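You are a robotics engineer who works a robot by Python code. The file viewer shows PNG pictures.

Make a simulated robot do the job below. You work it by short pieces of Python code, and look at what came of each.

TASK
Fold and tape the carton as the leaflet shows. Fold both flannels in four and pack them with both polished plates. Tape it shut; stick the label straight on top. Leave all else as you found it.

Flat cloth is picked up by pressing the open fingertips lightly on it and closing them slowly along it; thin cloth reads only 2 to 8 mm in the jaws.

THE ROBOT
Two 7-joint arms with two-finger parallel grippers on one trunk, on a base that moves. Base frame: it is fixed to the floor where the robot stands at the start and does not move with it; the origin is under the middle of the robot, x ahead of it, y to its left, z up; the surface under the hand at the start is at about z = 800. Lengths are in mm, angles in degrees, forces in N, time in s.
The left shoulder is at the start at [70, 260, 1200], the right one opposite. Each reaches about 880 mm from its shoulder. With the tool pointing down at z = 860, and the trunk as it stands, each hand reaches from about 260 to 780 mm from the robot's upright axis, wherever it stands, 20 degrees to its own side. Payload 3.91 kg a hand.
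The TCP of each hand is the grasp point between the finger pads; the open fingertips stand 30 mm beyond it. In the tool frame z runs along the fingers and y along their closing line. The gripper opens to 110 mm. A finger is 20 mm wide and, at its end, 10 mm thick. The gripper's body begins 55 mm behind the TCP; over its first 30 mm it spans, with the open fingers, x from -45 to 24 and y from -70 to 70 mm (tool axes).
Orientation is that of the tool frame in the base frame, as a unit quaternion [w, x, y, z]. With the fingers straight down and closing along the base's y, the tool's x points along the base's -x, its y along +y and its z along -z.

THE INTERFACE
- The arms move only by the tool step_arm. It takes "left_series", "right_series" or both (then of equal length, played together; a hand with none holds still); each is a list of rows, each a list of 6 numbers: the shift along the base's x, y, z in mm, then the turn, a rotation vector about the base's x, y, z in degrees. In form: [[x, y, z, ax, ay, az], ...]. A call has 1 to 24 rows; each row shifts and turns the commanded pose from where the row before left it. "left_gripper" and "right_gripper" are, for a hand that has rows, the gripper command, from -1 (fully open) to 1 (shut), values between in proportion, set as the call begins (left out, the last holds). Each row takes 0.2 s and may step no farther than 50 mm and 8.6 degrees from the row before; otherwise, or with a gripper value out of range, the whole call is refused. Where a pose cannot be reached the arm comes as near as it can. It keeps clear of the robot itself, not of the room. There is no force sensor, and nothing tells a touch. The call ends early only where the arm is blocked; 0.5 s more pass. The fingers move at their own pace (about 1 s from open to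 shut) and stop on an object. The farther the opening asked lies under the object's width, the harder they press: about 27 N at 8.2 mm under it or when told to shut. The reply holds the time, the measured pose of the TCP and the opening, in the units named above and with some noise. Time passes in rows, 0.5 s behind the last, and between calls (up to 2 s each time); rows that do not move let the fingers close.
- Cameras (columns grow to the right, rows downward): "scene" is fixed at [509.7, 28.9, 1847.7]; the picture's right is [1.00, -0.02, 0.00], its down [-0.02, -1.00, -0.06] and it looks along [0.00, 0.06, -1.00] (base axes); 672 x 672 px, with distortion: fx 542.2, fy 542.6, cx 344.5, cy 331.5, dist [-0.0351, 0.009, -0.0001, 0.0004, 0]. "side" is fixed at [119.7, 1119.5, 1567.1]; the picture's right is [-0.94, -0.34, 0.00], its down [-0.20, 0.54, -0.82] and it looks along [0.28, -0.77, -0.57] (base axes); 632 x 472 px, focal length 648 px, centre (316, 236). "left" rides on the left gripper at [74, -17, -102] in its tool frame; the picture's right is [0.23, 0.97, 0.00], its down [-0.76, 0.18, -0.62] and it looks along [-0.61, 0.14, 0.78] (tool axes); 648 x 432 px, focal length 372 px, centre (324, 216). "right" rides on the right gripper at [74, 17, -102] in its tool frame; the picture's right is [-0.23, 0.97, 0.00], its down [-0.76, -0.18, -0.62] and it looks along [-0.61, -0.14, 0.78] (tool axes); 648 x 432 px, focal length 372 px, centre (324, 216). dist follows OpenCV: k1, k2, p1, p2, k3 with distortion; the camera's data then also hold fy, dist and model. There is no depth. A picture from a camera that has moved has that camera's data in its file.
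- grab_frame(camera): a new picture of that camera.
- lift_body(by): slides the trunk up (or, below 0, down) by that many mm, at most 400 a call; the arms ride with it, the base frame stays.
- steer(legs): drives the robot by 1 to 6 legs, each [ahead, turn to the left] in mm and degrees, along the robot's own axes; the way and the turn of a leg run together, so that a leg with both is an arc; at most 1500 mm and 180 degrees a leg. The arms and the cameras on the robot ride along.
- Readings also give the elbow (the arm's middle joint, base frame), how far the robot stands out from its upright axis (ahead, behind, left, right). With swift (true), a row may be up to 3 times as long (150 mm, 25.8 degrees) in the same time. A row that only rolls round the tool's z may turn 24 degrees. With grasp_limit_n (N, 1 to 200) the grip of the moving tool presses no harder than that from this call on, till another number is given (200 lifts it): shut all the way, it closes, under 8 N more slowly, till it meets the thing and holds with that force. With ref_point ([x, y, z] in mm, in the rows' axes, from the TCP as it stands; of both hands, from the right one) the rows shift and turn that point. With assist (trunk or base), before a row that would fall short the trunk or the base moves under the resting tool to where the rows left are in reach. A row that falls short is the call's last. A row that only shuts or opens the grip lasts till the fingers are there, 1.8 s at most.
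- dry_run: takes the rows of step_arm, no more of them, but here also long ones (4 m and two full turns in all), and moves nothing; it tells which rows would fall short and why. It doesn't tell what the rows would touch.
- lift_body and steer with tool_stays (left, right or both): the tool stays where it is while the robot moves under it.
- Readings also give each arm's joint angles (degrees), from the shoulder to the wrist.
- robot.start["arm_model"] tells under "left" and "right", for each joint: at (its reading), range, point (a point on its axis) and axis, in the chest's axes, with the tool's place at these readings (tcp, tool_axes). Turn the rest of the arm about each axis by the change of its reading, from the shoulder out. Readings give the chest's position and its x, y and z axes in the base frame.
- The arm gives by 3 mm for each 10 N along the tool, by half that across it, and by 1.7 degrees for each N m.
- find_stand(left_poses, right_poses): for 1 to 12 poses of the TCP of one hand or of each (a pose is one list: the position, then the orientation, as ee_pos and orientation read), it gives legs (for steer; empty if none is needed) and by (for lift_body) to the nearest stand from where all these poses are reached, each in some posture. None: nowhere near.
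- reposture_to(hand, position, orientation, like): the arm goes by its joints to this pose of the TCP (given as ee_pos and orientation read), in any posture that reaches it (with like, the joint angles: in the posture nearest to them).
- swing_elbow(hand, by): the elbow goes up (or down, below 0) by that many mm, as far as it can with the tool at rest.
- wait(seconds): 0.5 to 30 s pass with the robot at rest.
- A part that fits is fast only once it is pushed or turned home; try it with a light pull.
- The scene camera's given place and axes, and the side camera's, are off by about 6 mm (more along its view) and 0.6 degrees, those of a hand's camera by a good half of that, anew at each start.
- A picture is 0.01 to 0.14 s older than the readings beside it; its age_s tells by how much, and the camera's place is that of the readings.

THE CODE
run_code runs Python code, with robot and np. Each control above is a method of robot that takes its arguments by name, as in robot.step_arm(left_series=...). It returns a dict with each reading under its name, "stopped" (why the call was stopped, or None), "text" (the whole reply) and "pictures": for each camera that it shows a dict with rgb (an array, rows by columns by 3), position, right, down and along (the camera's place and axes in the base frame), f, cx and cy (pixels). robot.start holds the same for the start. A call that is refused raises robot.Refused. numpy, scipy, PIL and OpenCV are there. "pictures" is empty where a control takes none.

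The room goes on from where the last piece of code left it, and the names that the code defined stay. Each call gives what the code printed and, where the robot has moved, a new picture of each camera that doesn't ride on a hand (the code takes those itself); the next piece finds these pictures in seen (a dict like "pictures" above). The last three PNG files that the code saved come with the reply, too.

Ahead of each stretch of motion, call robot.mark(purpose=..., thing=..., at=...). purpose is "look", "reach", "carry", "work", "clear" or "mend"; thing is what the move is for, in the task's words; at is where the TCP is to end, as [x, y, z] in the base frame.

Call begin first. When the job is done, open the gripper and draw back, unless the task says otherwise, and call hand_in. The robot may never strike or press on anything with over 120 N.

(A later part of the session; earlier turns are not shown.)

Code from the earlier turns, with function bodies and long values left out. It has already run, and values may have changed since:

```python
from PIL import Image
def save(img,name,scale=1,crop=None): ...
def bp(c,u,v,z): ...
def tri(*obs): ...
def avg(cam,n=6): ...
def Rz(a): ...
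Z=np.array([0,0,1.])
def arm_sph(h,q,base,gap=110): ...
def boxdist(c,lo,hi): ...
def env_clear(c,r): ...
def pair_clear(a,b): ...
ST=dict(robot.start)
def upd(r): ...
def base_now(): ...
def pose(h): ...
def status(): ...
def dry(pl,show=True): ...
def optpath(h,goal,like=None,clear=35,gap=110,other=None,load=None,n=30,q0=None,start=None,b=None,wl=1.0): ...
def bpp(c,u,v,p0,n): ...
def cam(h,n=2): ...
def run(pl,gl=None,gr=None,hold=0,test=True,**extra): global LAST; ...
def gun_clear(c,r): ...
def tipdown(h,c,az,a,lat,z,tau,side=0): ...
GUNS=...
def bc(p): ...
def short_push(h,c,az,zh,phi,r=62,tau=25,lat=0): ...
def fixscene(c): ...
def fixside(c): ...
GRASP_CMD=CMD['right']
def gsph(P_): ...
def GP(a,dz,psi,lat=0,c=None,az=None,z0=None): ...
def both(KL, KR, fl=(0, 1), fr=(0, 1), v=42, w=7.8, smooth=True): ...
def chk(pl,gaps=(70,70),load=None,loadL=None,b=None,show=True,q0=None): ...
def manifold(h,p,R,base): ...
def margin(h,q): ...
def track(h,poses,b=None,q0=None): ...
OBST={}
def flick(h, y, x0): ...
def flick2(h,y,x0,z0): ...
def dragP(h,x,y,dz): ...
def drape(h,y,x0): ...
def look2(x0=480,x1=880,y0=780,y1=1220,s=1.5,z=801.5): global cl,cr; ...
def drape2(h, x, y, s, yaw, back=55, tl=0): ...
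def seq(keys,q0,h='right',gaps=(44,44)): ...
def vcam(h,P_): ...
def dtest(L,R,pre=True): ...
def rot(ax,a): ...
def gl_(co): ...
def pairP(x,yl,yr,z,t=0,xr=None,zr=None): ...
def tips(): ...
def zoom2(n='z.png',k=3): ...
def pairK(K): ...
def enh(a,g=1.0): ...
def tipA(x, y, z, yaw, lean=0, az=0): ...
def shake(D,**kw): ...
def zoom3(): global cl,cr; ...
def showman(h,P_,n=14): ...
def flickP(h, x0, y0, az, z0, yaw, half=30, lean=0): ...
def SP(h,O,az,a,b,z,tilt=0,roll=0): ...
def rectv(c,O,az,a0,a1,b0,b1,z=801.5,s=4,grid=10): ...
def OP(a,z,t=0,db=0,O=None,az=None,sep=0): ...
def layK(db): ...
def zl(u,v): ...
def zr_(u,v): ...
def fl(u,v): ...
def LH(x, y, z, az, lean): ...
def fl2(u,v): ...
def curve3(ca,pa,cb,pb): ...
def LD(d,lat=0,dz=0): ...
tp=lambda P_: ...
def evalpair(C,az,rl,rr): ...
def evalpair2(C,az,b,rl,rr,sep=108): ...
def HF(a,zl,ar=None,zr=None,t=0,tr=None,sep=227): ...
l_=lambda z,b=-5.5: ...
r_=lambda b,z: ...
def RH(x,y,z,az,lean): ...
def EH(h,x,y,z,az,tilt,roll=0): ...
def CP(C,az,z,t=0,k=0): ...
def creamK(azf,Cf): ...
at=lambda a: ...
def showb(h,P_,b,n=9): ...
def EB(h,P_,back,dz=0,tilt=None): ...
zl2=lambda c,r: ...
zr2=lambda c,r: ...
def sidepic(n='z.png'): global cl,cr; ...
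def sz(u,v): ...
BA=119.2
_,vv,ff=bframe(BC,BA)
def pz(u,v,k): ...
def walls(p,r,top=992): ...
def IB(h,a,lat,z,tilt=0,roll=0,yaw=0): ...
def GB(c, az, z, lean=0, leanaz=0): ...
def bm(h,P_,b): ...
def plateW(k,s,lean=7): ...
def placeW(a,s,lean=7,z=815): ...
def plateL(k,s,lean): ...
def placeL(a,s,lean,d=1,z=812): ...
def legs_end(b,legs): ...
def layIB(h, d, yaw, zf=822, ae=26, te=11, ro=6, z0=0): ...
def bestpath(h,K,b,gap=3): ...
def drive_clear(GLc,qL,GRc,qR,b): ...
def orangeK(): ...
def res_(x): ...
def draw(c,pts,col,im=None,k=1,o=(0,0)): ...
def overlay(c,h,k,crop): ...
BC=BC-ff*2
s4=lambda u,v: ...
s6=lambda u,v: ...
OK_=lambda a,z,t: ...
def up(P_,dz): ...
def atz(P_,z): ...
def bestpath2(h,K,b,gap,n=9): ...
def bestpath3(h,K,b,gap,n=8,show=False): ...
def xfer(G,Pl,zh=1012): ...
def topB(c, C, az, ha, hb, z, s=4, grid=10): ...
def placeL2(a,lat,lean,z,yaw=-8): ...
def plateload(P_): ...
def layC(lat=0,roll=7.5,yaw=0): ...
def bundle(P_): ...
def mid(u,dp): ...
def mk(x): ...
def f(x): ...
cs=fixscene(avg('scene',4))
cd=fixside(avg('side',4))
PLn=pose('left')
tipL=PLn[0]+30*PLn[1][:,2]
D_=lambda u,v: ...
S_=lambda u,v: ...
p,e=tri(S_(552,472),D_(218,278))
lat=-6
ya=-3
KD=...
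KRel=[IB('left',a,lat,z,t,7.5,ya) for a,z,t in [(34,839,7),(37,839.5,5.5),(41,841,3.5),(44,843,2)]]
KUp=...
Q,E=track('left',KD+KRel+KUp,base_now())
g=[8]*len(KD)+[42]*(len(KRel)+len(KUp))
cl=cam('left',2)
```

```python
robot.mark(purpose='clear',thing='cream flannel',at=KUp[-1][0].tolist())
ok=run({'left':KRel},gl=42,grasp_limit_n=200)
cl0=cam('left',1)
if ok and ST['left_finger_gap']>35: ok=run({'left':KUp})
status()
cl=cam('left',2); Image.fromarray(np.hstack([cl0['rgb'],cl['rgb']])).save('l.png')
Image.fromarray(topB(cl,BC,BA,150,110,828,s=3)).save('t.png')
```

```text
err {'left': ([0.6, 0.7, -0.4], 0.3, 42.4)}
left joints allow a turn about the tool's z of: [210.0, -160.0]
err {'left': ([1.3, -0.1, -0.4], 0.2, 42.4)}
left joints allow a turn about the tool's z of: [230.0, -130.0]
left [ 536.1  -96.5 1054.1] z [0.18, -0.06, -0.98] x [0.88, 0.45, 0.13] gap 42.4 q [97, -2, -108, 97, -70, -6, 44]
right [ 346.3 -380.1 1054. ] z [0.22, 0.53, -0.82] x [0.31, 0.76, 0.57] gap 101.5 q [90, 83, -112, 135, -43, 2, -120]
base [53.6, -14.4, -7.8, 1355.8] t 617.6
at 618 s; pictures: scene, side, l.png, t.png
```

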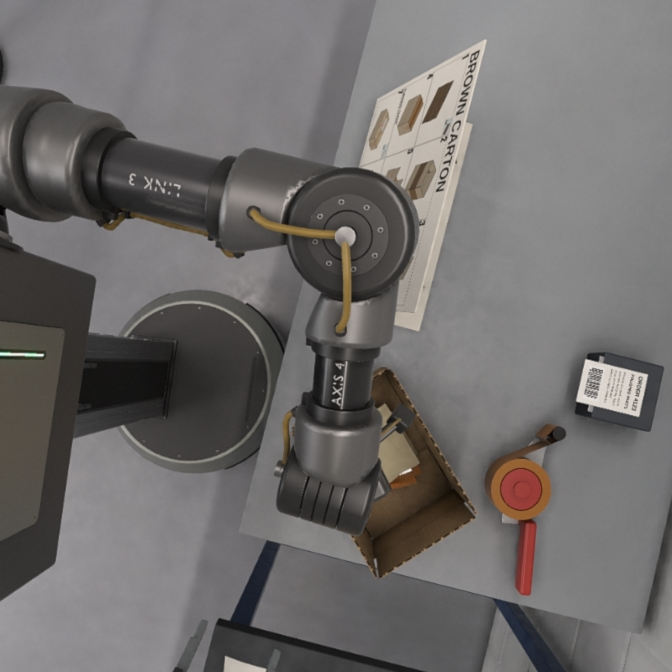

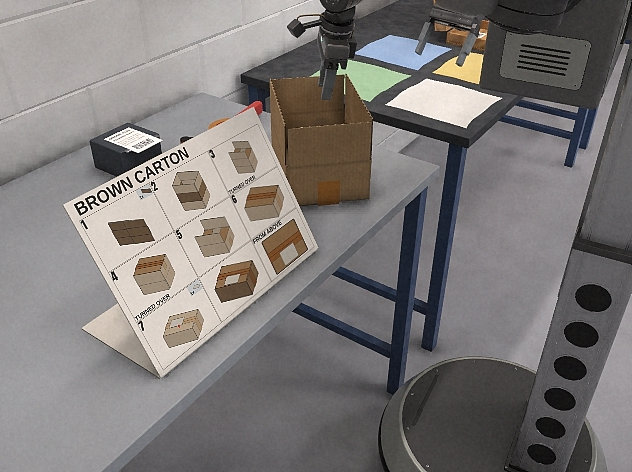

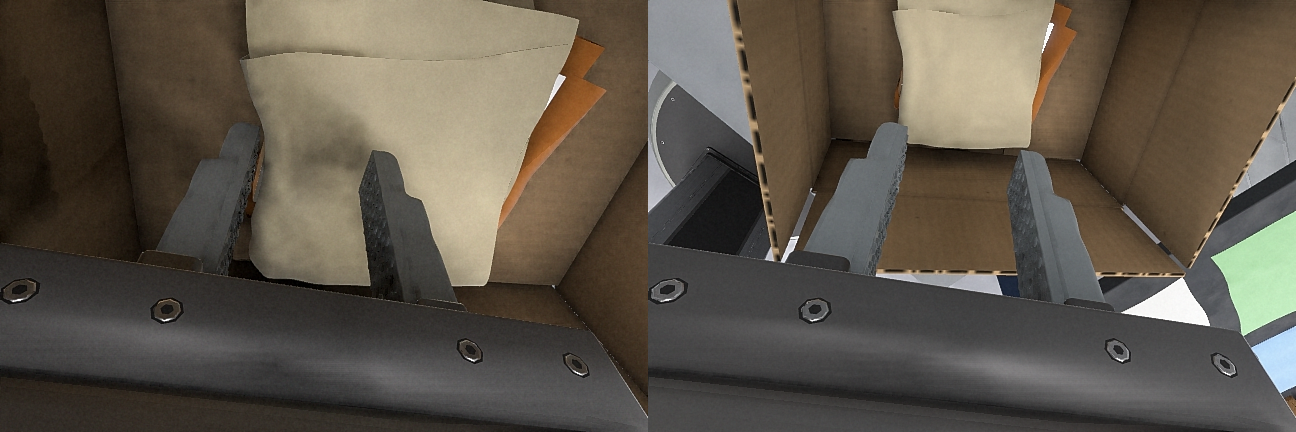

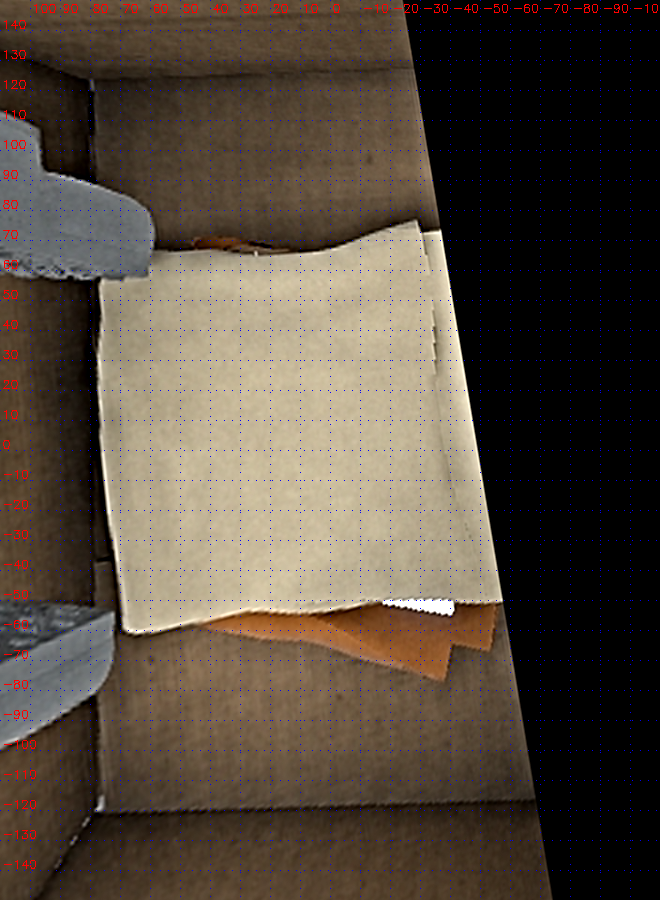

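```python
cs=fixscene(avg('scene',6)); cl=cam('left',4)
for nm,a_,b_ in [('corner top layer',(241,59),(892-648,11)),('plate corner',(565,77),(1054-648,25)),('orange corner',(606,91),(1076-648,30)),('free corner',(489,284),(1030-648,146))]:
    p,e=tri((cl0,*a_),(cl,*b_)); print(nm,bc(p).round(1),e)
save(cs,'s.png',6,crop=(350,370,480,510))
save(cl0,'l0.png',2); save(cl,'l1.png',4,crop=(170,0,450,170))
```

```text
corner top layer [ 75.8  28.4 839.3] [1.4, 1.4]
plate corner [-56.5  39.3 824. ] [0.1, 0.1]
orange corner [-76.1  37.9 826. ] [1.0, 1.0]
free corner [-58.2 -63.2 838.6] [0.5, 0.5]
at 618 s; pictures: s.png, l0.png, l1.png
```

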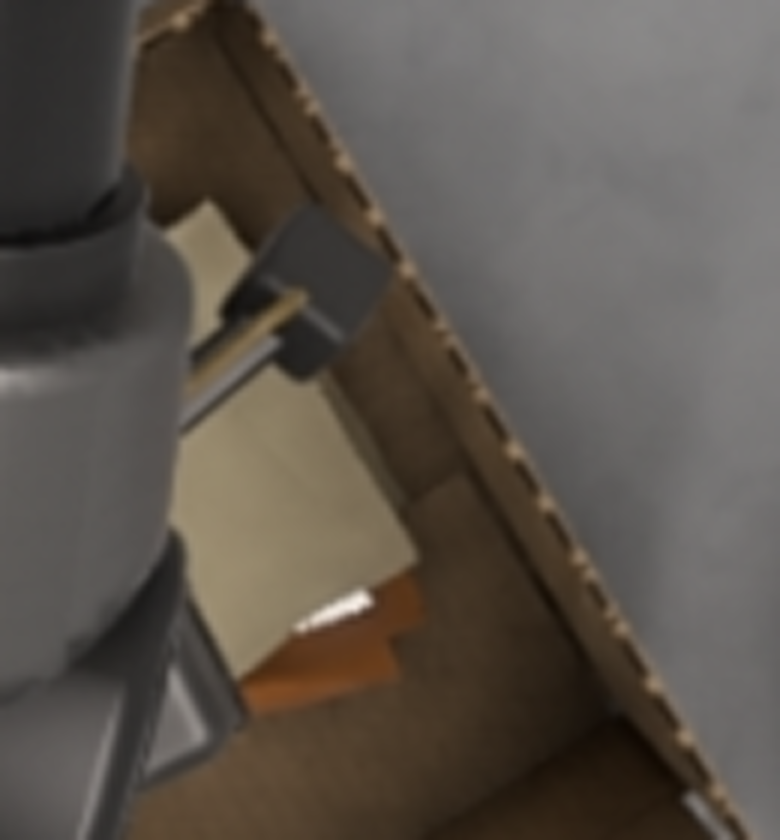

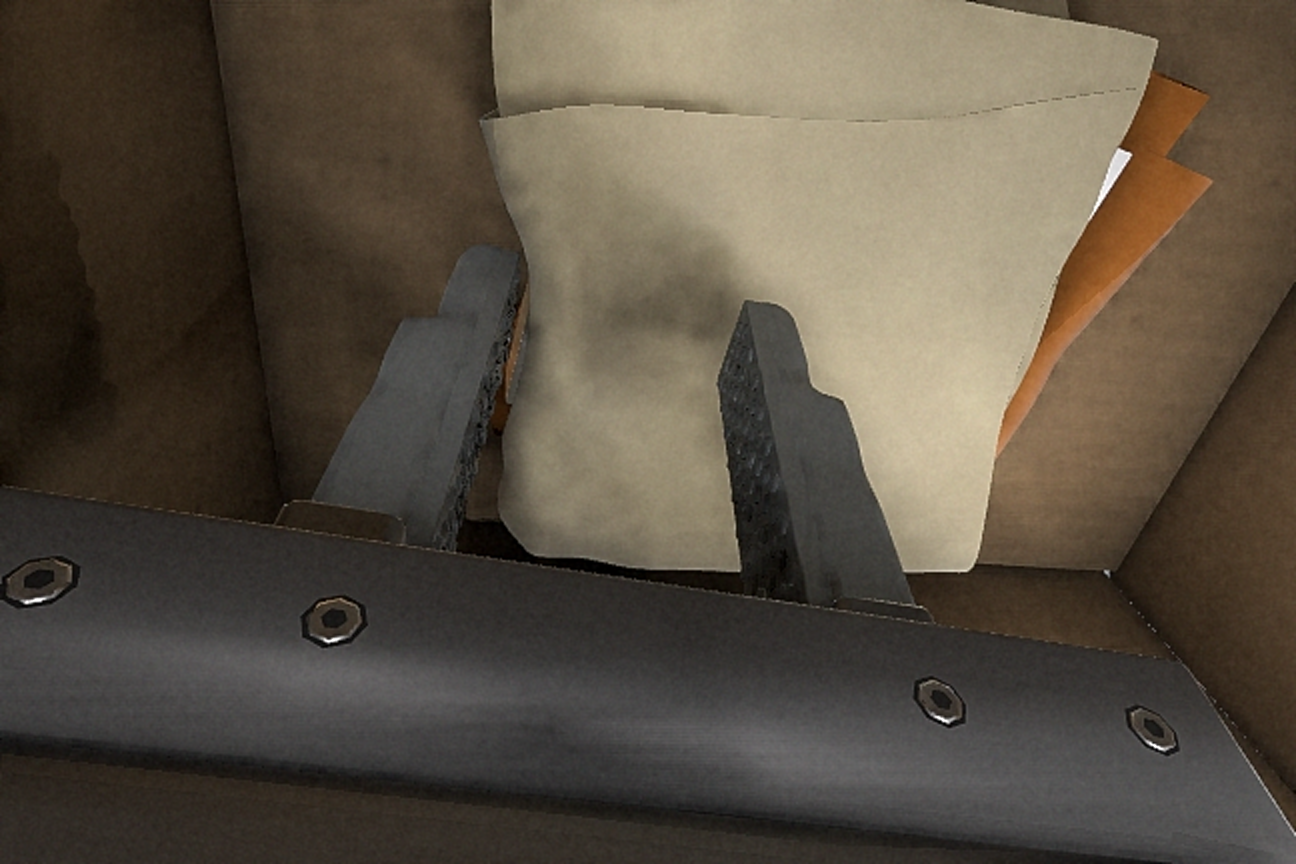

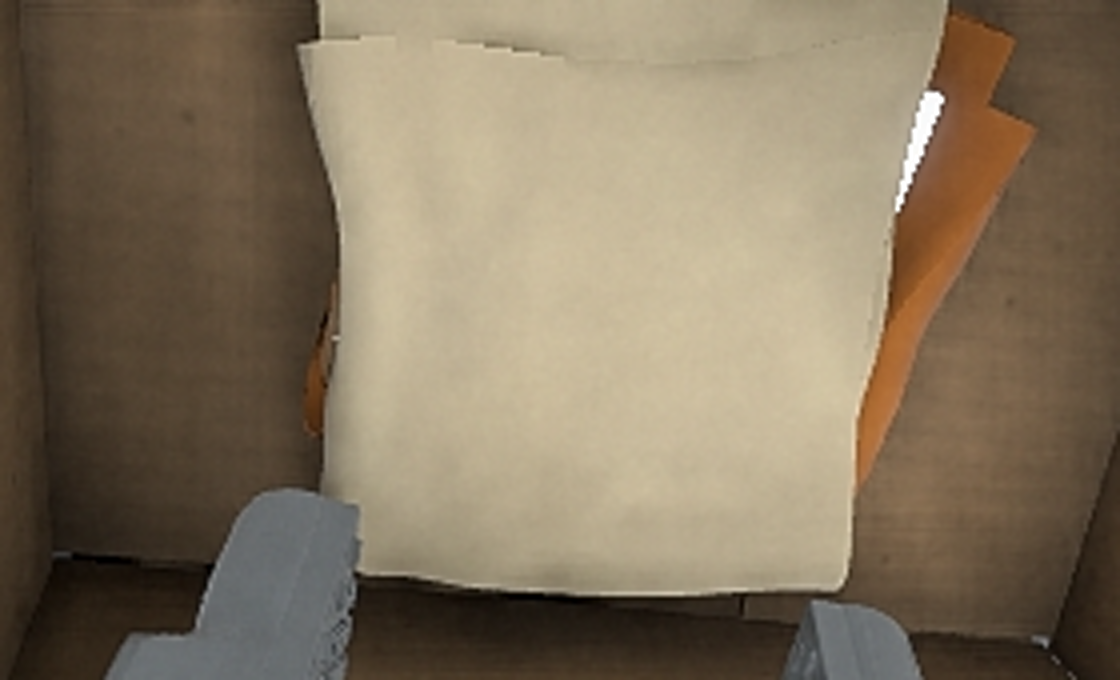

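```python
print(GRASP_CMD[0],GRASP_CMD[1].round(2))
for nm,uv in [('+vv flap',(87,2)),('+vv flap',(131,260)),('-vv flap',(647,82)),('-vv flap',(540,272)),('near',(160,271)),('near',(530,275))]:
    print(nm,bc(bp(cl,*uv,992)).round(1))
Image.fromarray(topB(cl,BC,BA,160,120,992,s=3)).save('t.png')
```

```text
[ 839.4 -273.4  837. ] [[ 0.1  1.   0. ]
 [ 1.  -0.1  0. ]
 [ 0.   0.  -1. ]]
+vv flap [130.9  34.6 992. ]
+vv flap [126.7 -85.  992. ]
-vv flap [-126.7   41.2  992. ]
-vv flap [-132.2  -86.   992. ]
near [112.7 -92.2 992. ]
near [-125.6  -88.9  992. ]
at 618 s; pictures: t.png
```

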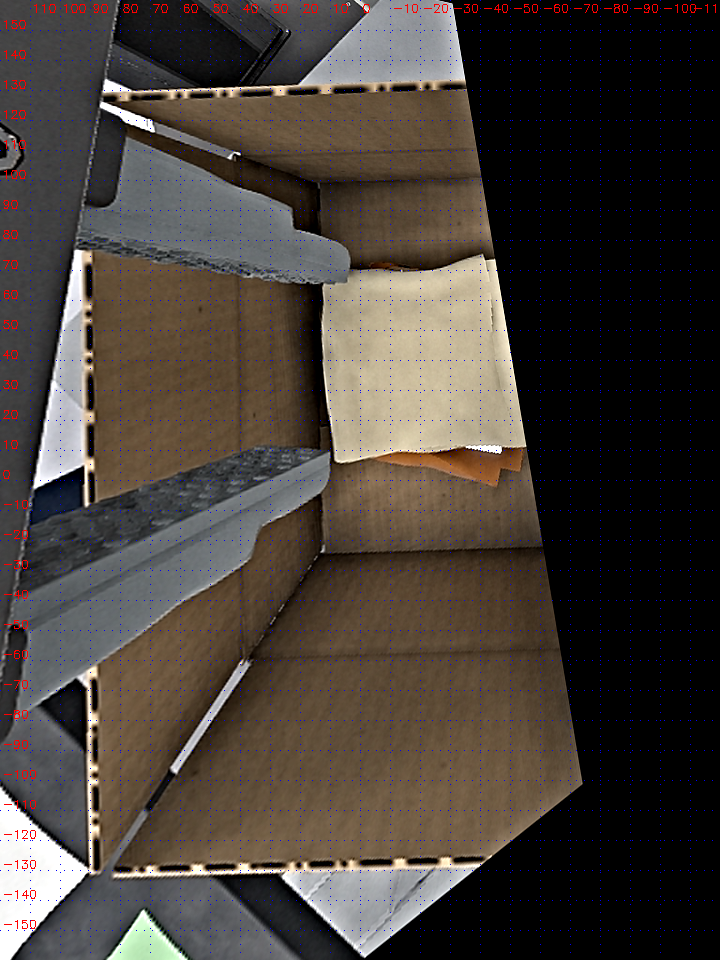

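```python
ZS=899.8; ZL=902.7
def longwalls(p,r,top=992):
    l=np.stack([(p-BC)@vv,(p-BC)@ff,p[:,2]],-1)
    return min((boxdist(l,np.array(lo),np.array(hi))-r).min() for lo,hi in (((-133,87.5,800),(133,93,top)),((-133,-93,800),(133,-87.5,top))))
def lshort(phi,r=76,lat=30,roll=5,tilt=0,out=0):
    p=np.radians(phi); k=np.array([131,ZS])+r*np.array([-np.sin(p),np.cos(p)])+(1.6+out)*np.array([np.cos(p),np.sin(p)])
    t=np.radians(tilt)
    return IB('left',k[0]-55*np.cos(t),lat,k[1]+55*np.sin(t)+10*np.sin(np.radians(roll)),tilt,roll,0)
def rshort(phi,r=50,tau=36,lat=-10,out=0):
    P_=short_push('right',BC,BA,ZS,phi,r,tau,lat); p=np.radians(phi)
    return (P_[0]+out*(-vv*np.cos(p)+Z*np.sin(p)),P_[1])
bN=base_now()
Lpre=lshort(0,out=10); Rpre=rshort(0,r=56,out=18)
KL=[IB('left',78,18,1016,3,6,-1),IB('left',87,28,1000,0,5,0),Lpre]
for P_ in (Rpre,rshort(93)): showb('right',P_,bN,6); print()
OBST['wall']=walls
EXTRA=[walls,gun_clear]
```

```text
[  79    2 -146   16  -53   83    0] 1256.0 1.0
   [  80    3 -146   18  -52   82    1] 1267.0 1.0
   [  85    9 -143   37  -32   72   20] 1298.0 4.0
   [  84    8 -142   34  -37   72   16] 1293.0 5.0
   [  82    6 -141   28  -46   75    8] 1281.0 6.0
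   [  82    6 -141   28  -45   75    8] 1281.0 6.0
   [  59   -1   45   22  -50 -112  -90] 1180.0 2.0
   [  59   -2   46   25  -48 -115  -92] 1178.0 0.0

   [  86   10 -145   57  -13   54   40] 1305.0 2.0
   [  84   11 -136   54  -29   53   28] 1293.0 11.0
   [  82   11 -130   52  -39   52   20] 1284.0 17.0
   [  80   10 -122   47  -51   50   11] 1272.0 25.0
   [  74   -1 -116   16  -78   54  -20] 1236.0 6.0
   [  77    8 -115   40  -62   47    0] 1258.0 22.0
   [  74    2 -110   23  -76   47  -16] 1241.0 8.0
   [  53   -7   52   23  -76 -115  -65] 1145.0 0.0
at 618 s; pictures: none, as the robot has not moved
```

```python
TIPC=np.array([(x,y,30.) for x in (-10,10) for y in (-10.,10)])
def touch(R,k,n,soft=6):
    # TCP such that the shut fingertip's end touches the plane through k with normal n, centred at k otherwise
    off=R[:,0]*10*np.clip((R[:,0]@n)*soft,-1,1)+R[:,1]*10*np.clip((R[:,1]@n)*soft,-1,1)
    return (k+off-30*R[:,2],R)
def Rtd(h,tau,side,yaw=0): return Rz(yaw)@tipdown(h,BC,BA,0,0,0,tau,side)[1]
def rshort(phi,r=50,tau=25,side=0,lat=-10,out=0):
    p=np.radians(phi); n=-vv*np.cos(p)+Z*np.sin(p); d=vv*np.sin(p)+Z*np.cos(p)
    return touch(Rtd('right',tau,side),BC-vv*131+Z*ZS+d*r+ff*lat+n*(1.6+out),n)
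def lpush(h,psi,a,r=68,tau=35,side=0,out=0,yaw=0):
    s=1 if h=='left' else -1; p=np.radians(psi); n=s*ff*np.cos(p)+Z*np.sin(p); d=-s*ff*np.sin(p)+Z*np.cos(p)
    return touch(Rtd(h,tau,side,yaw),BC+vv*a+s*ff*90+Z*ZL+d*r+n*(1.6+out),n)
def best(h,P_,like=None,b=None):
    q,E=manifold(h,*P_,b or base_now())
    if len(q)==0: return None,-1
    m=margin(h,q)
    if like is not None: m=np.where(np.abs(q-np.array(like)).max(1)<100,m,-1)
    return q[m.argmax()],m.max()
likeR=[80,15,-125,55,-40,50,15]
for tau in (15,22,28):
    for side in (0,-8):
        q,m=best('right',rshort(0,56,tau,side,out=18),likeR); print('pre',tau,side,None if q is None else q.round(),round(m))
qL,m=best('left',lshort(92),ST['left_joint angles']); print(qL.round(),m); sL=arm_sph('left',qL,bN,110)
for tau in (22,28,35):
    for r_ in (42,50):
        q,m=best('right',rshort(93,r_,tau,0),likeR); s=arm_sph('right',q,bN,0); print('end',tau,r_,q.round(),round(m),'pair',round(pair_clear(s,sL)),'lw',round(longwalls(*s)))
for a in (-40,-65):
  for tau in (25,38):
    for side in (-15,-30):
        o=[]
        for psi in (0,45,90):
            q,m=best('right',lpush('right',psi,a,68,tau,side),likeR)
            if q is None: o.append(None); continue
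            s=arm_sph('right',q,bN,0); o.append((round(m),round(pair_clear(s,sL))))
        print('long',a,tau,side,o,q.round())
```

```text
pre 15 0 [  90.   13. -123.   56.  -58.   32.   11.] 24
pre 15 -8 [  88.   22. -115.   67.  -54.   21.   12.] 30
pre 22 0 [  87.   11. -124.   46.  -61.   43.    4.] 23
pre 22 -8 [  87.   21. -117.   61.  -52.   31.    8.] 30
pre 28 0 [  84.    7. -129.   32.  -63.   57.   -4.] 18
pre 28 -8 [  85.   20. -116.   53.  -54.   40.    3.] 30
[  77.  -13. -105.   51.  -74.   -7.   12.] 10.091201614963573
end 22 42 [  82.   12. -118.   60.  -55.   29.   16.] 29 pair 4 lw 8
end 22 50 [  82.   12. -117.   61.  -55.   28.   17.] 29 pair -4 lw 8
end 28 42 [  81.   12. -118.   54.  -54.   37.   12.] 29 pair 15 lw 7
end 28 50 [  80.   12. -116.   55.  -56.   35.   12.] 28 pair 7 lw 7
end 35 42 [  78.    9. -119.   42.  -58.   49.    4.] 26 pair 23 lw 8
end 35 50 [  79.   10. -119.   46.  -55.   47.    8.] 28 pair 19 lw 6
long -40 25 -15 [(35, 38), (40, 6), (40, -30)] [  77.   25. -106.   85.  -44.    7.   18.]
long -40 25 -30 [(28, 65), (37, 29), (48, -11)] [ 67.  35. -97.  96. -34.  -7.   6.]
long -40 38 -15 [(42, 54), (42, 24), (41, -15)] [  73.   27. -102.   76.  -43.   23.    8.]
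long -40 38 -30 [(34, 70), (44, 34), (50, 0)] [ 62.  36. -91.  88. -34.   8.  -4.]
long -65 25 -15 [(36, 53), (38, 26), (38, -11)] [  79.   26. -109.   82.  -42.   11.   16.]
long -65 25 -30 [(31, 69), (40, 36), (49, -1)] [ 68.  36. -98.  93. -34.  -4.   4.]
long -65 38 -15 [(39, 68), (40, 32), (42, 9)] [  74.   27. -105.   72.  -42.   28.    7.]
long -65 38 -30 [(38, 71), (47, 37), (52, 16)] [ 65.  37. -95.  85. -32.  13.  -4.]
at 618 s; pictures: none, as the robot has not moved
```

```python
LATL=35
Lpre=lshort(0,lat=LATL,out=9); Rpre=rshort(0,56,22,-7,out=16)
KL=[IB('left',76,18,1018,3,6,-1),IB('left',86,LATL-2,1002,0,5,0),Lpre]
KR=optpath('right',Rpre,like=[87,21,-117,61,-52,31,8],gap=40,n=14)
plA=both(KL,KR,fl=(0.55,1),fr=(0,1),v=42,w=7.8)
QA=chk(plA,gaps=(110,40)); dry(plA)
print(np.array([bc(p+30*R[:,2]) for p,R in plA['right']]).round().astype(int).tolist())
phR=[4,16,32,50,68,83,92,93,93,93,93]; phL=[-3,2,10,20,32,45,58,71,82,90,92]
plB={'right':[rshort(p,np.interp(p,[0,93],[56,45]),np.interp(p,[0,93],[22,35]),np.interp(p,[0,93],[-7,0])) for p in phR],'left':[lshort(p,lat=LATL) for p in phL]}
OBST['wall']=longwalls
QB=chk(plB,gaps=(110,0),q0={h:QA[h][-1] for h in QA})
print([round(longwalls(*arm_sph('left',q,bN,110))) for q in QB['left']]); print([round(longwalls(*arm_sph('right',q,bN,0))) for q in QB['right']])
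dry({h:plA[h][1::2]+[plA[h][-1]]+plB[h] for h in plA});
```

```text
n 19 {'Lwall': (5, 18), 'Rwall': (17, 18)} {'left': (13, [94, 1, -114, 91, -69, -1, 38]), 'right': (11, [82, 21, -103, 54, -66, 25, -2])}
every row is in reach
[[-97, -293, 1028], [-105, -278, 1023], [-114, -262, 1018], [-122, -247, 1014], [-131, -232, 1009], [-140, -218, 1005], [-148, -203, 1000], [-156, -189, 996], [-164, -175, 992], [-171, -160, 988], [-178, -146, 984], [-183, -131, 980], [-187, -115, 976], [-189, -98, 972], [-190, -81, 968], [-186, -62, 964], [-179, -42, 960], [-166, -20, 954], [-158, -10, 952]]
n 11 {'pair': (25, 9), 'Lwall': (22, 10), 'Rwall': (7, 10)} {'right': (16, [76, 8, -113, 37, -67, 45, -4]), 'left': (8, [83, -15, -122, 56, -63, 6, 22])}
[44, 44, 44, 44, 44, 44, 44, 44, 35, 24, 22]
[44, 40, 32, 21, 13, 7, 7, 7, 7, 7, 7]
every row is in reach
at 618 s; pictures: scene, side
```

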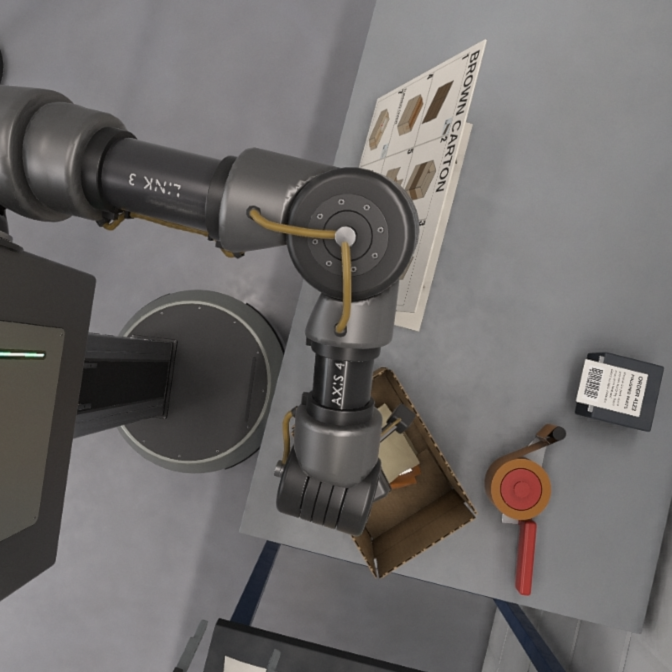

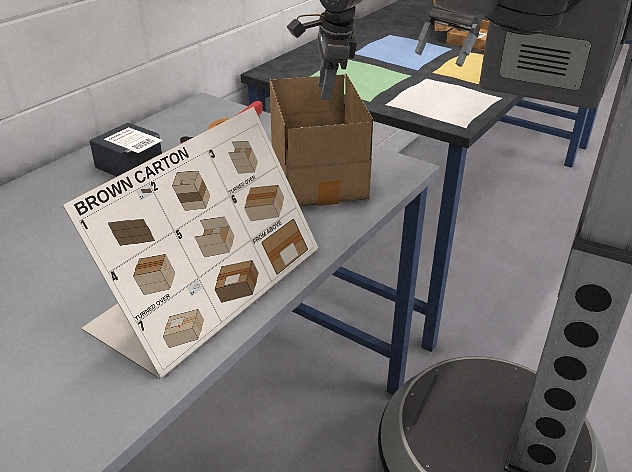

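```python
robot.mark(purpose='reach',thing='short top flaps of the carton',at=Rpre[0].tolist())
ok=run(plA,gl=110,gr=0); status()
cl=cam('left',3); cr=cam('right',2); Image.fromarray(np.hstack([cl['rgb'],cr['rgb']])).save('h.png')
Image.fromarray(topB(cl,BC,BA,150,110,834,s=3)).save('t.png')
```

```text
err {'left': ([0.9, 1.1, -1.0], 0.3, 110.0), 'right': ([0.4, 1.2, -0.2], 0.2, 0.0)}
left joints allow a turn about the tool's z of: [220.0, -140.0]
right joints allow a turn about the tool's z of: [190.0, -200.0]
left [ 554.7  -43.1 1005.6] z [0.08, 0.04, -1.0] x [0.87, 0.49, 0.09] gap 110.0 q [94, 0, -116, 92, -67, 0, 38]
right [ 639.2 -288.4  979.5] z [-0.08, 0.39, -0.92] x [0.49, -0.79, -0.37] gap 0.0 q [83, 20, -105, 54, -64, 26, -1]
base [53.0, -13.8, -7.8, 1356.3] t 621.9
at 622 s; pictures: scene, side, h.png, t.png
```

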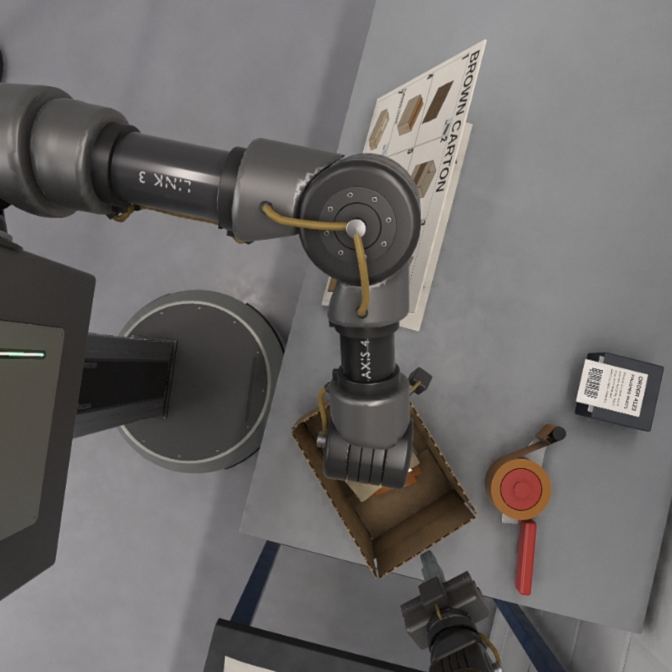

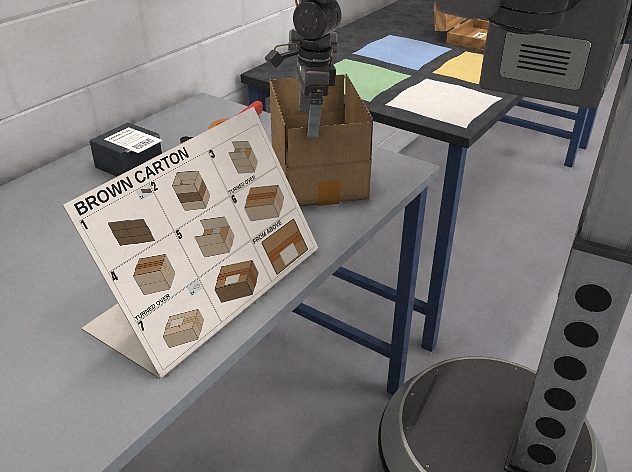

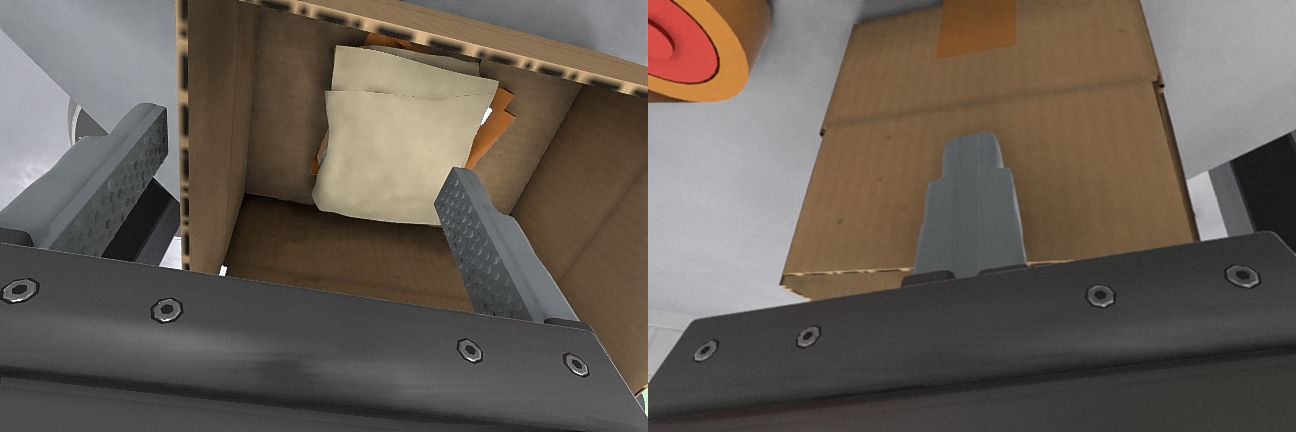

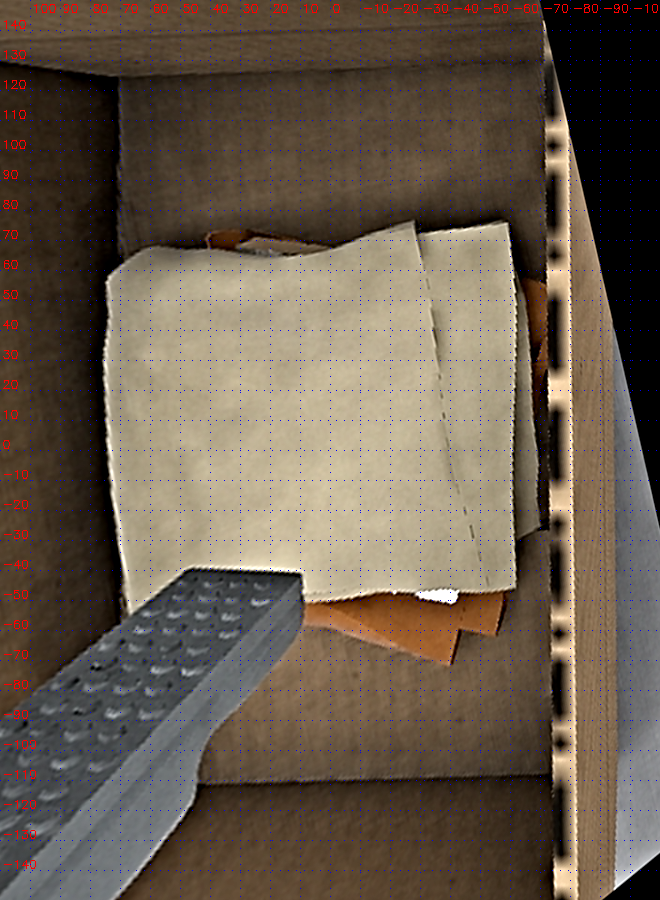

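```python
robot.mark(purpose='work',thing='short top flaps of the carton',at=plB['left'][-1][0].tolist())
ok=run(plB); status()
cl=cam('left',2); cr=cam('right',2); Image.fromarray(np.hstack([cl['rgb'],cr['rgb']])).save('h.png')
cd=fixside(avg('side',3)); save(cd,'d.png',4,crop=(230,30,420,220))
```

```text
err {'right': ([1.0, -0.4, 2.3], 0.5, 0.0), 'left': ([1.4, 4.2, -1.1], 1.1, 108.9)}
left joints allow a turn about the tool's z of: [210.0, -170.0]
right joints allow a turn about the tool's z of: [190.0, -210.0]
left [ 597.5 -115.6  928.4] z [0.08, 0.05, -1.0] x [0.86, 0.5, 0.1] gap 108.9 q [84, -15, -124, 56, -62, 7, 24]
right [ 606.4 -223.8  931.7] z [-0.28, 0.5, -0.82] x [0.39, -0.72, -0.57] gap 0.0 q [77, 8, -113, 37, -66, 46, -3]
base [52.8, -13.0, -7.9, 1356.2] t 624.4
at 624 s; pictures: scene, side, h.png, d.png
```

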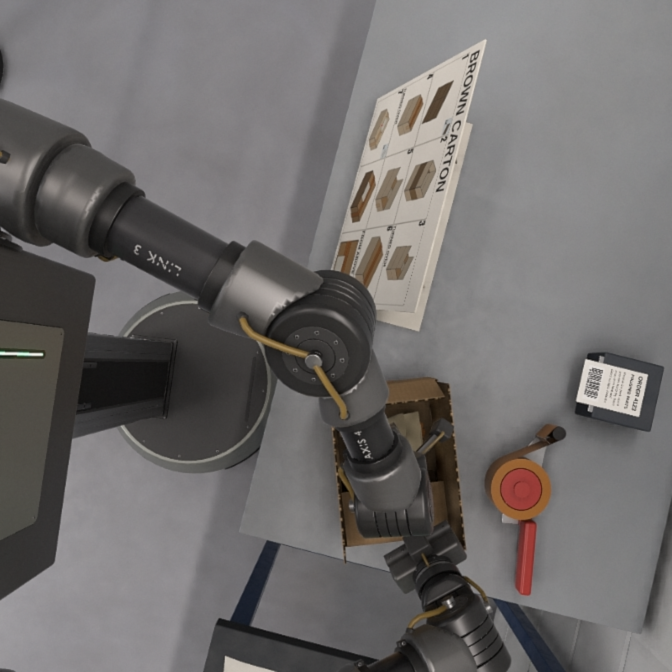

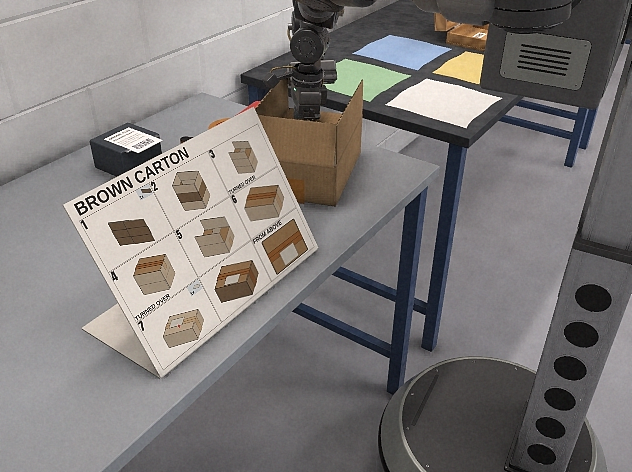

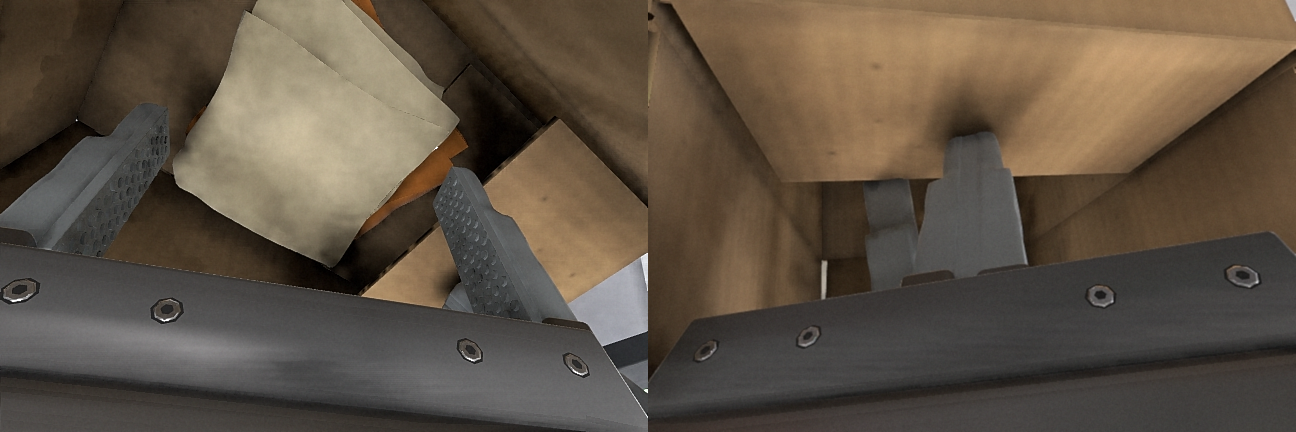

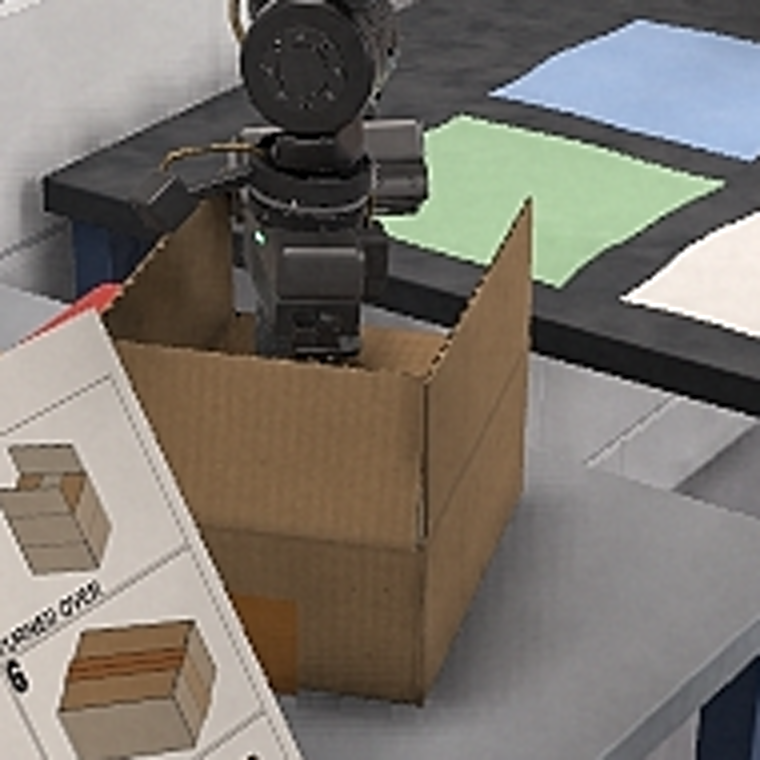

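```python
cs=fixscene(avg('scene',6)); cl=cam('left',3); cr=cam('right',3)
save(cs,'s.png',4.5,crop=(310,360,500,590)); save(cl,'l.png',2); save(cr,'r.png',2)
r=upd(robot.dry_run(left_series=[[0,0,0,0,0,0]])) if False else None
```

```text
at 624 s; pictures: s.png, l.png, r.png
```

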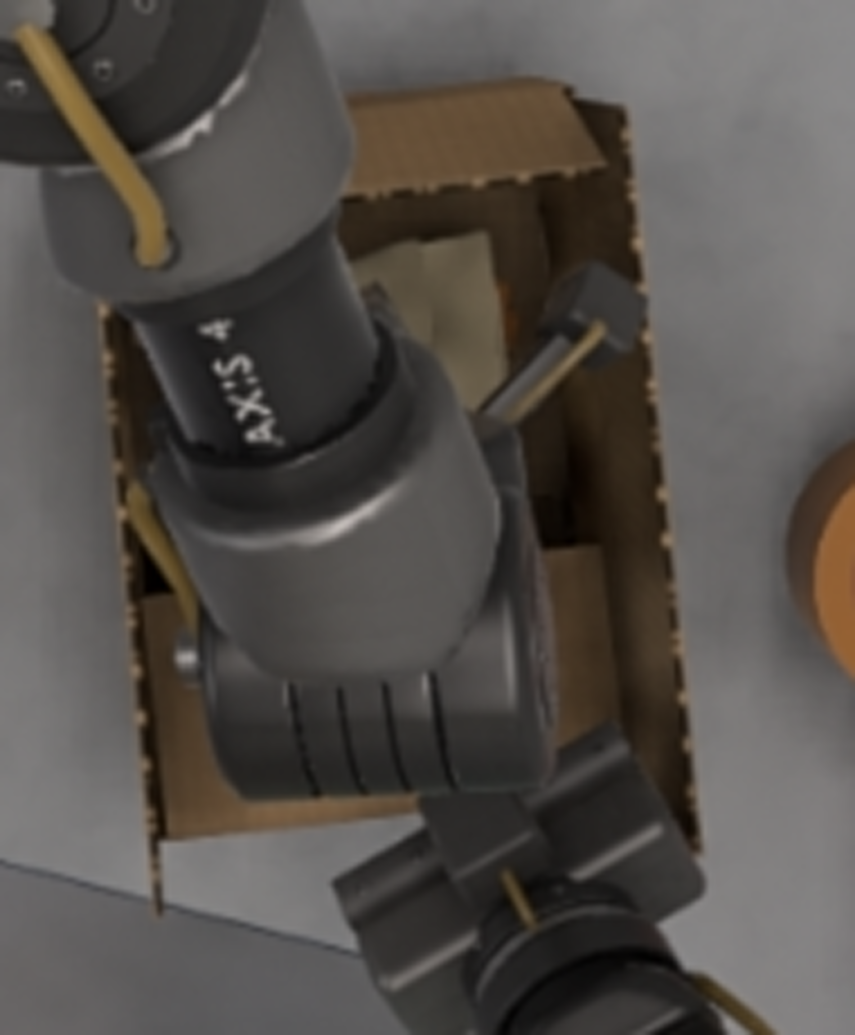

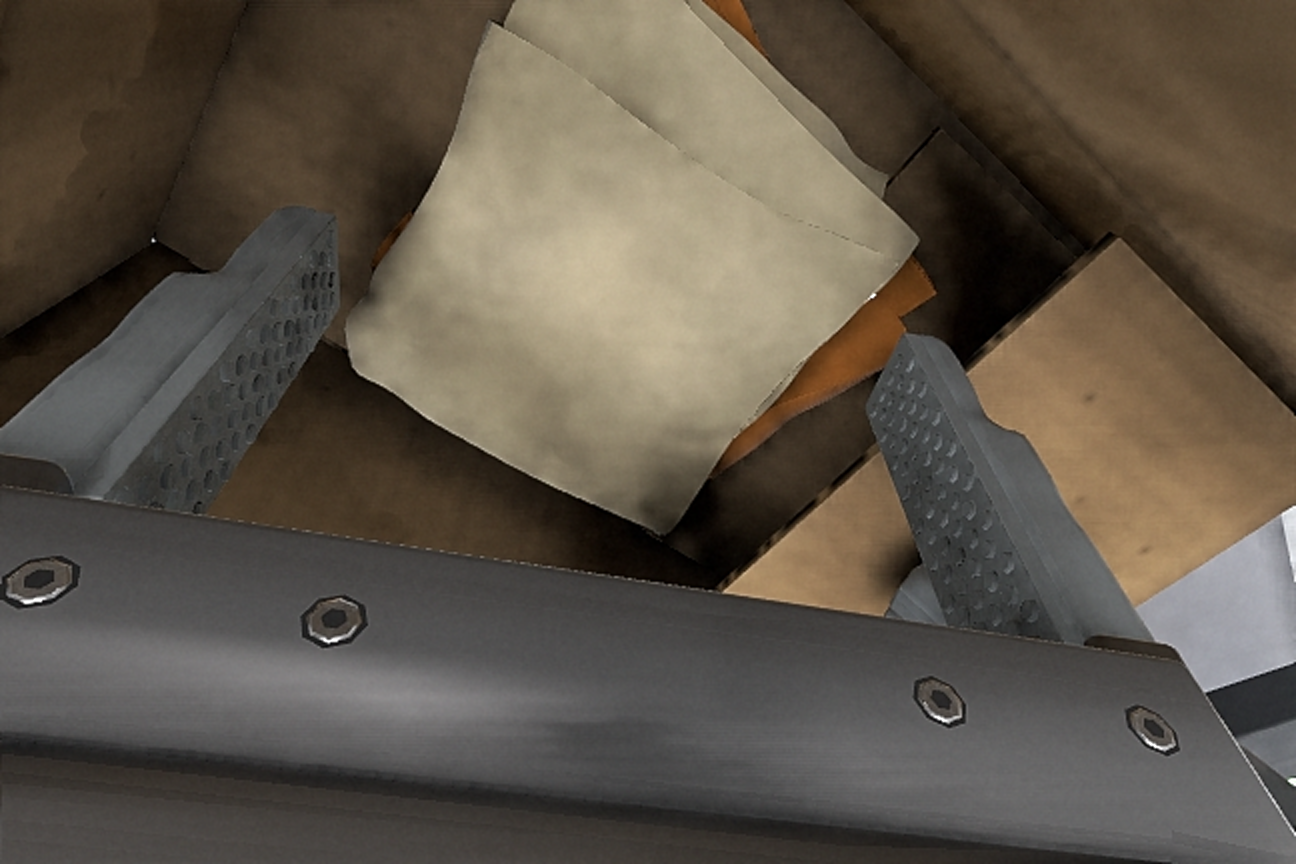

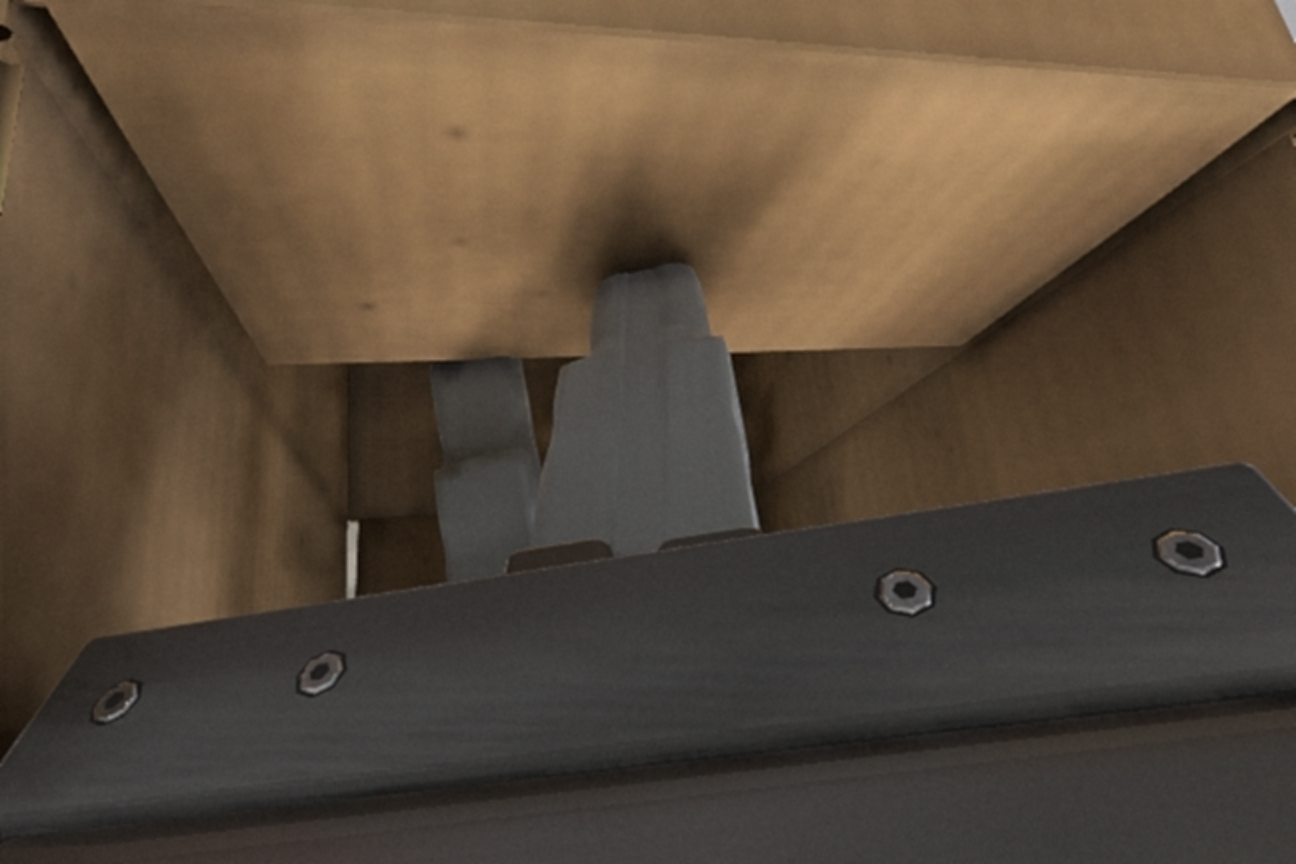

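```python
S_=lambda u,v:(cs,310+u/4.5,360+v/4.5)
pts={'far+':bp(*S_(625,105),992),'far-':bp(*S_(700,850),992),'near_mid':bp(*S_(103,300),992),'near-':bp(*S_(159,915),992),'hinge-a':bp(*S_(165,838),901),'hinge-b':bp(*S_(420,818),901),'hinge+a':bp(*S_(350,97),900),'hinge+b':bp(*S_(555,78),900),'tip-a':bp(*S_(145,596),897),'tip-b':bp(*S_(600,547),897)}
for k,p in pts.items(): print(k,(p-np.array([3.5,3.5,0])).round(1))
az=lambda a,b:np.degrees(np.arctan2(*(a-b)[[1,0]]))
print(az(pts['far+'],pts['far-']),az(pts['near_mid'],pts['near-']),az(pts['hinge-b'],pts['hinge-a']),az(pts['tip-b'],pts['tip-a']),az(pts['hinge+b'],pts['hinge+a']))
# hand cameras
for nm,uv,z in [('floor corner +near',(153,241),806.5),('flap tip far corner',(1115,233),899),('flap tip',(722,588),899)]:
    print(nm,bp(cl,uv[0]/2,uv[1]/2,z).round(1))
for nm,uv,z in [('hinge far',(48,8),901),('hinge near',(1290,92),901),('tip far',(270,364),899),('tip near',(965,346),899)]:
    print(nm,bp(cr,uv[0]/2,uv[1]/2,z).round(1))
print(tri((cl,1115/2,233/2),(cr,135,182)))
for h in('left','right'):
    p,R=pose(h); g=ST[h+'_finger_gap']; print(h,[(p+R@np.array([0,s*(g/2+5),30])).round(1) for s in(-1,1)])
print(tri(S_(607,168),(cd,230+100/4,30+338/4)))
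```

```text
far+ [669.7  -3.6 992. ]
far- [ 688.2 -256.5  992. ]
near_mid [488.9 -66.6 992. ]
near- [ 504.  -274.5  992. ]
hinge-a [ 505.9 -278.9  901. ]
hinge-b [ 602.  -273.3  901. ]
hinge+a [582.   -2.2 900. ]
hinge+b [660.4   3.5 900. ]
tip-a [ 500.1 -189.4  897. ]
tip-b [ 673.2 -174.5  897. ]
94.19285035312848 94.1539794099372 3.3398543880707137 4.942168998820589 4.1240812718318125
floor corner +near [489.1 -15.2 806.5]
flap tip far corner [ 674.8 -168.8  899. ]
flap tip [ 561.8 -180.3  899. ]
hinge far [ 681.8 -261.2  901. ]
hinge near [ 513.2 -278.5  901. ]
tip far [ 673.7 -164.6  899. ]
tip near [ 491.8 -179.8  899. ]
(array([ 673.9, -167.7,  900.5]), [0.6, 0.6])
left [array([570.1, -62.5, 899. ]), array([ 629.6, -165.4,  898.1])]
right [array([ 602.5, -206.4,  907. ]), array([ 593.7, -211.2,  907.1])]
(array([668.2, -21.8, 985.1]), [0.7, 0.7])
at 624 s; pictures: none, as the robot has not moved
```

```python
print(GUNS)
BC0,BA0=BC.copy(),BA
TK=[(-170,-48,-45),(-139.5,-48,-45),(-140,-25,-39),(-140.5,-4,-31),(-139.3,2,-27),(-136.5,6,-23),(-132.5,9.3,-19),(-126,10.5,-14),(-105,10.3,-4),(-80,10.3,5),(-40,9.6,10),(0,9.6,10),(50,9.6,10),(100,9.6,16),(126,9.6,30),(133.5,8.6,38),(138.5,5,45),(138.5,-15,60),(138.5,-40,75),(138.5,-60,80),(170,-62,55),(205,-62,30),(245,-62,8)]
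def evaltape(c,azb,b,q0=None,show=True):
    P_=[GP(a,dz,psi,c=c,az=azb,z0=904.8) for a,dz,psi in TK]
    q,E=manifold('right',*P_[0],b)
    if len(q)==0: return None
    res=[]
    o=np.argsort(-margin('right',q))
    for i in o[:40:5]:
        Q,E=track('right',P_,b,q[i]); res.append((margin('right',Q).min()-E.max(),Q))
    m,Q=max(res,key=lambda t:t[0])
    e=[env_clear(*gsph(p)) for p in P_]; ea=[env_clear(*arm_sph('right',q_,b,22)) for q_ in Q]
    if show: print(azb,'margin',round(m),Q[0].round(),Q[-4].round(),'gun table',[round(x['table']) for x in e],'leaflet',[round(min(x['leaflet'],y['leaflet'])) for x,y in zip(e,ea)][-8:],'arm table',round(min(x['table'] for x in ea)),round(min(x['table2'] for x in ea)))
    return m,Q
for c,azb in (((585,-135),94.3),((585,-135),107),((570,-135),119.2)):
    evaltape(np.array(c,float),azb,bN)
```

```text
[[   0.    0.    0.   14.]
 [   0.    0.   20.   14.]
 [   0.    0.  -20.   14.]
 [  -8.  -30.    0.   12.]
 [-102.  -61.    0.   58.]
 [ -50.  -30.   28.   25.]
 [-191.  -37.    0.   22.]
 [-240.  -37.    0.   22.]
 [-280.  -37.    0.   22.]]
94.3 margin -86 [  4.   9.  21.  84. -34.   3.  52.] [  23.  -22. -100.   42.   74.  -20.  -45.] gun table [39, 35, 65, 87, 93, 97, 100, 101, 101, 101, 100, 100, 100, 100, 100, 99, 96, 76, 51, 31, 29, 29, 29] leaflet [14, 6, -8, -19, -16, -17, -10, -6] arm table 62 90
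107 margin -16 [ 39.  43. -84.  64.  40.  13. 117.] [ 11. -20. -89.  51.  61.  -1. -58.] gun table [35, 32, 65, 87, 93, 97, 100, 101, 101, 101, 100, 100, 100, 100, 100, 99, 96, 76, 51, 31, 29, 29, 29] leaflet [56, 43, 21, -2, -14, -1, 10, 14] arm table 43 90
119.2 margin 14 [ 40.  33. -62.  47.  13.  37. 104.] [ 10.  -6. -97.  72.  59.  -3. -63.] gun table [32, 32, 65, 87, 93, 97, 100, 101, 101, 101, 100, 100, 100, 100, 100, 99, 96, 76, 51, 31, 29, 29, 29] leaflet [97, 90, 74, 55, 46, 58, 64, 39] arm table 62 91
at 624 s; pictures: none, as the robot has not moved
```

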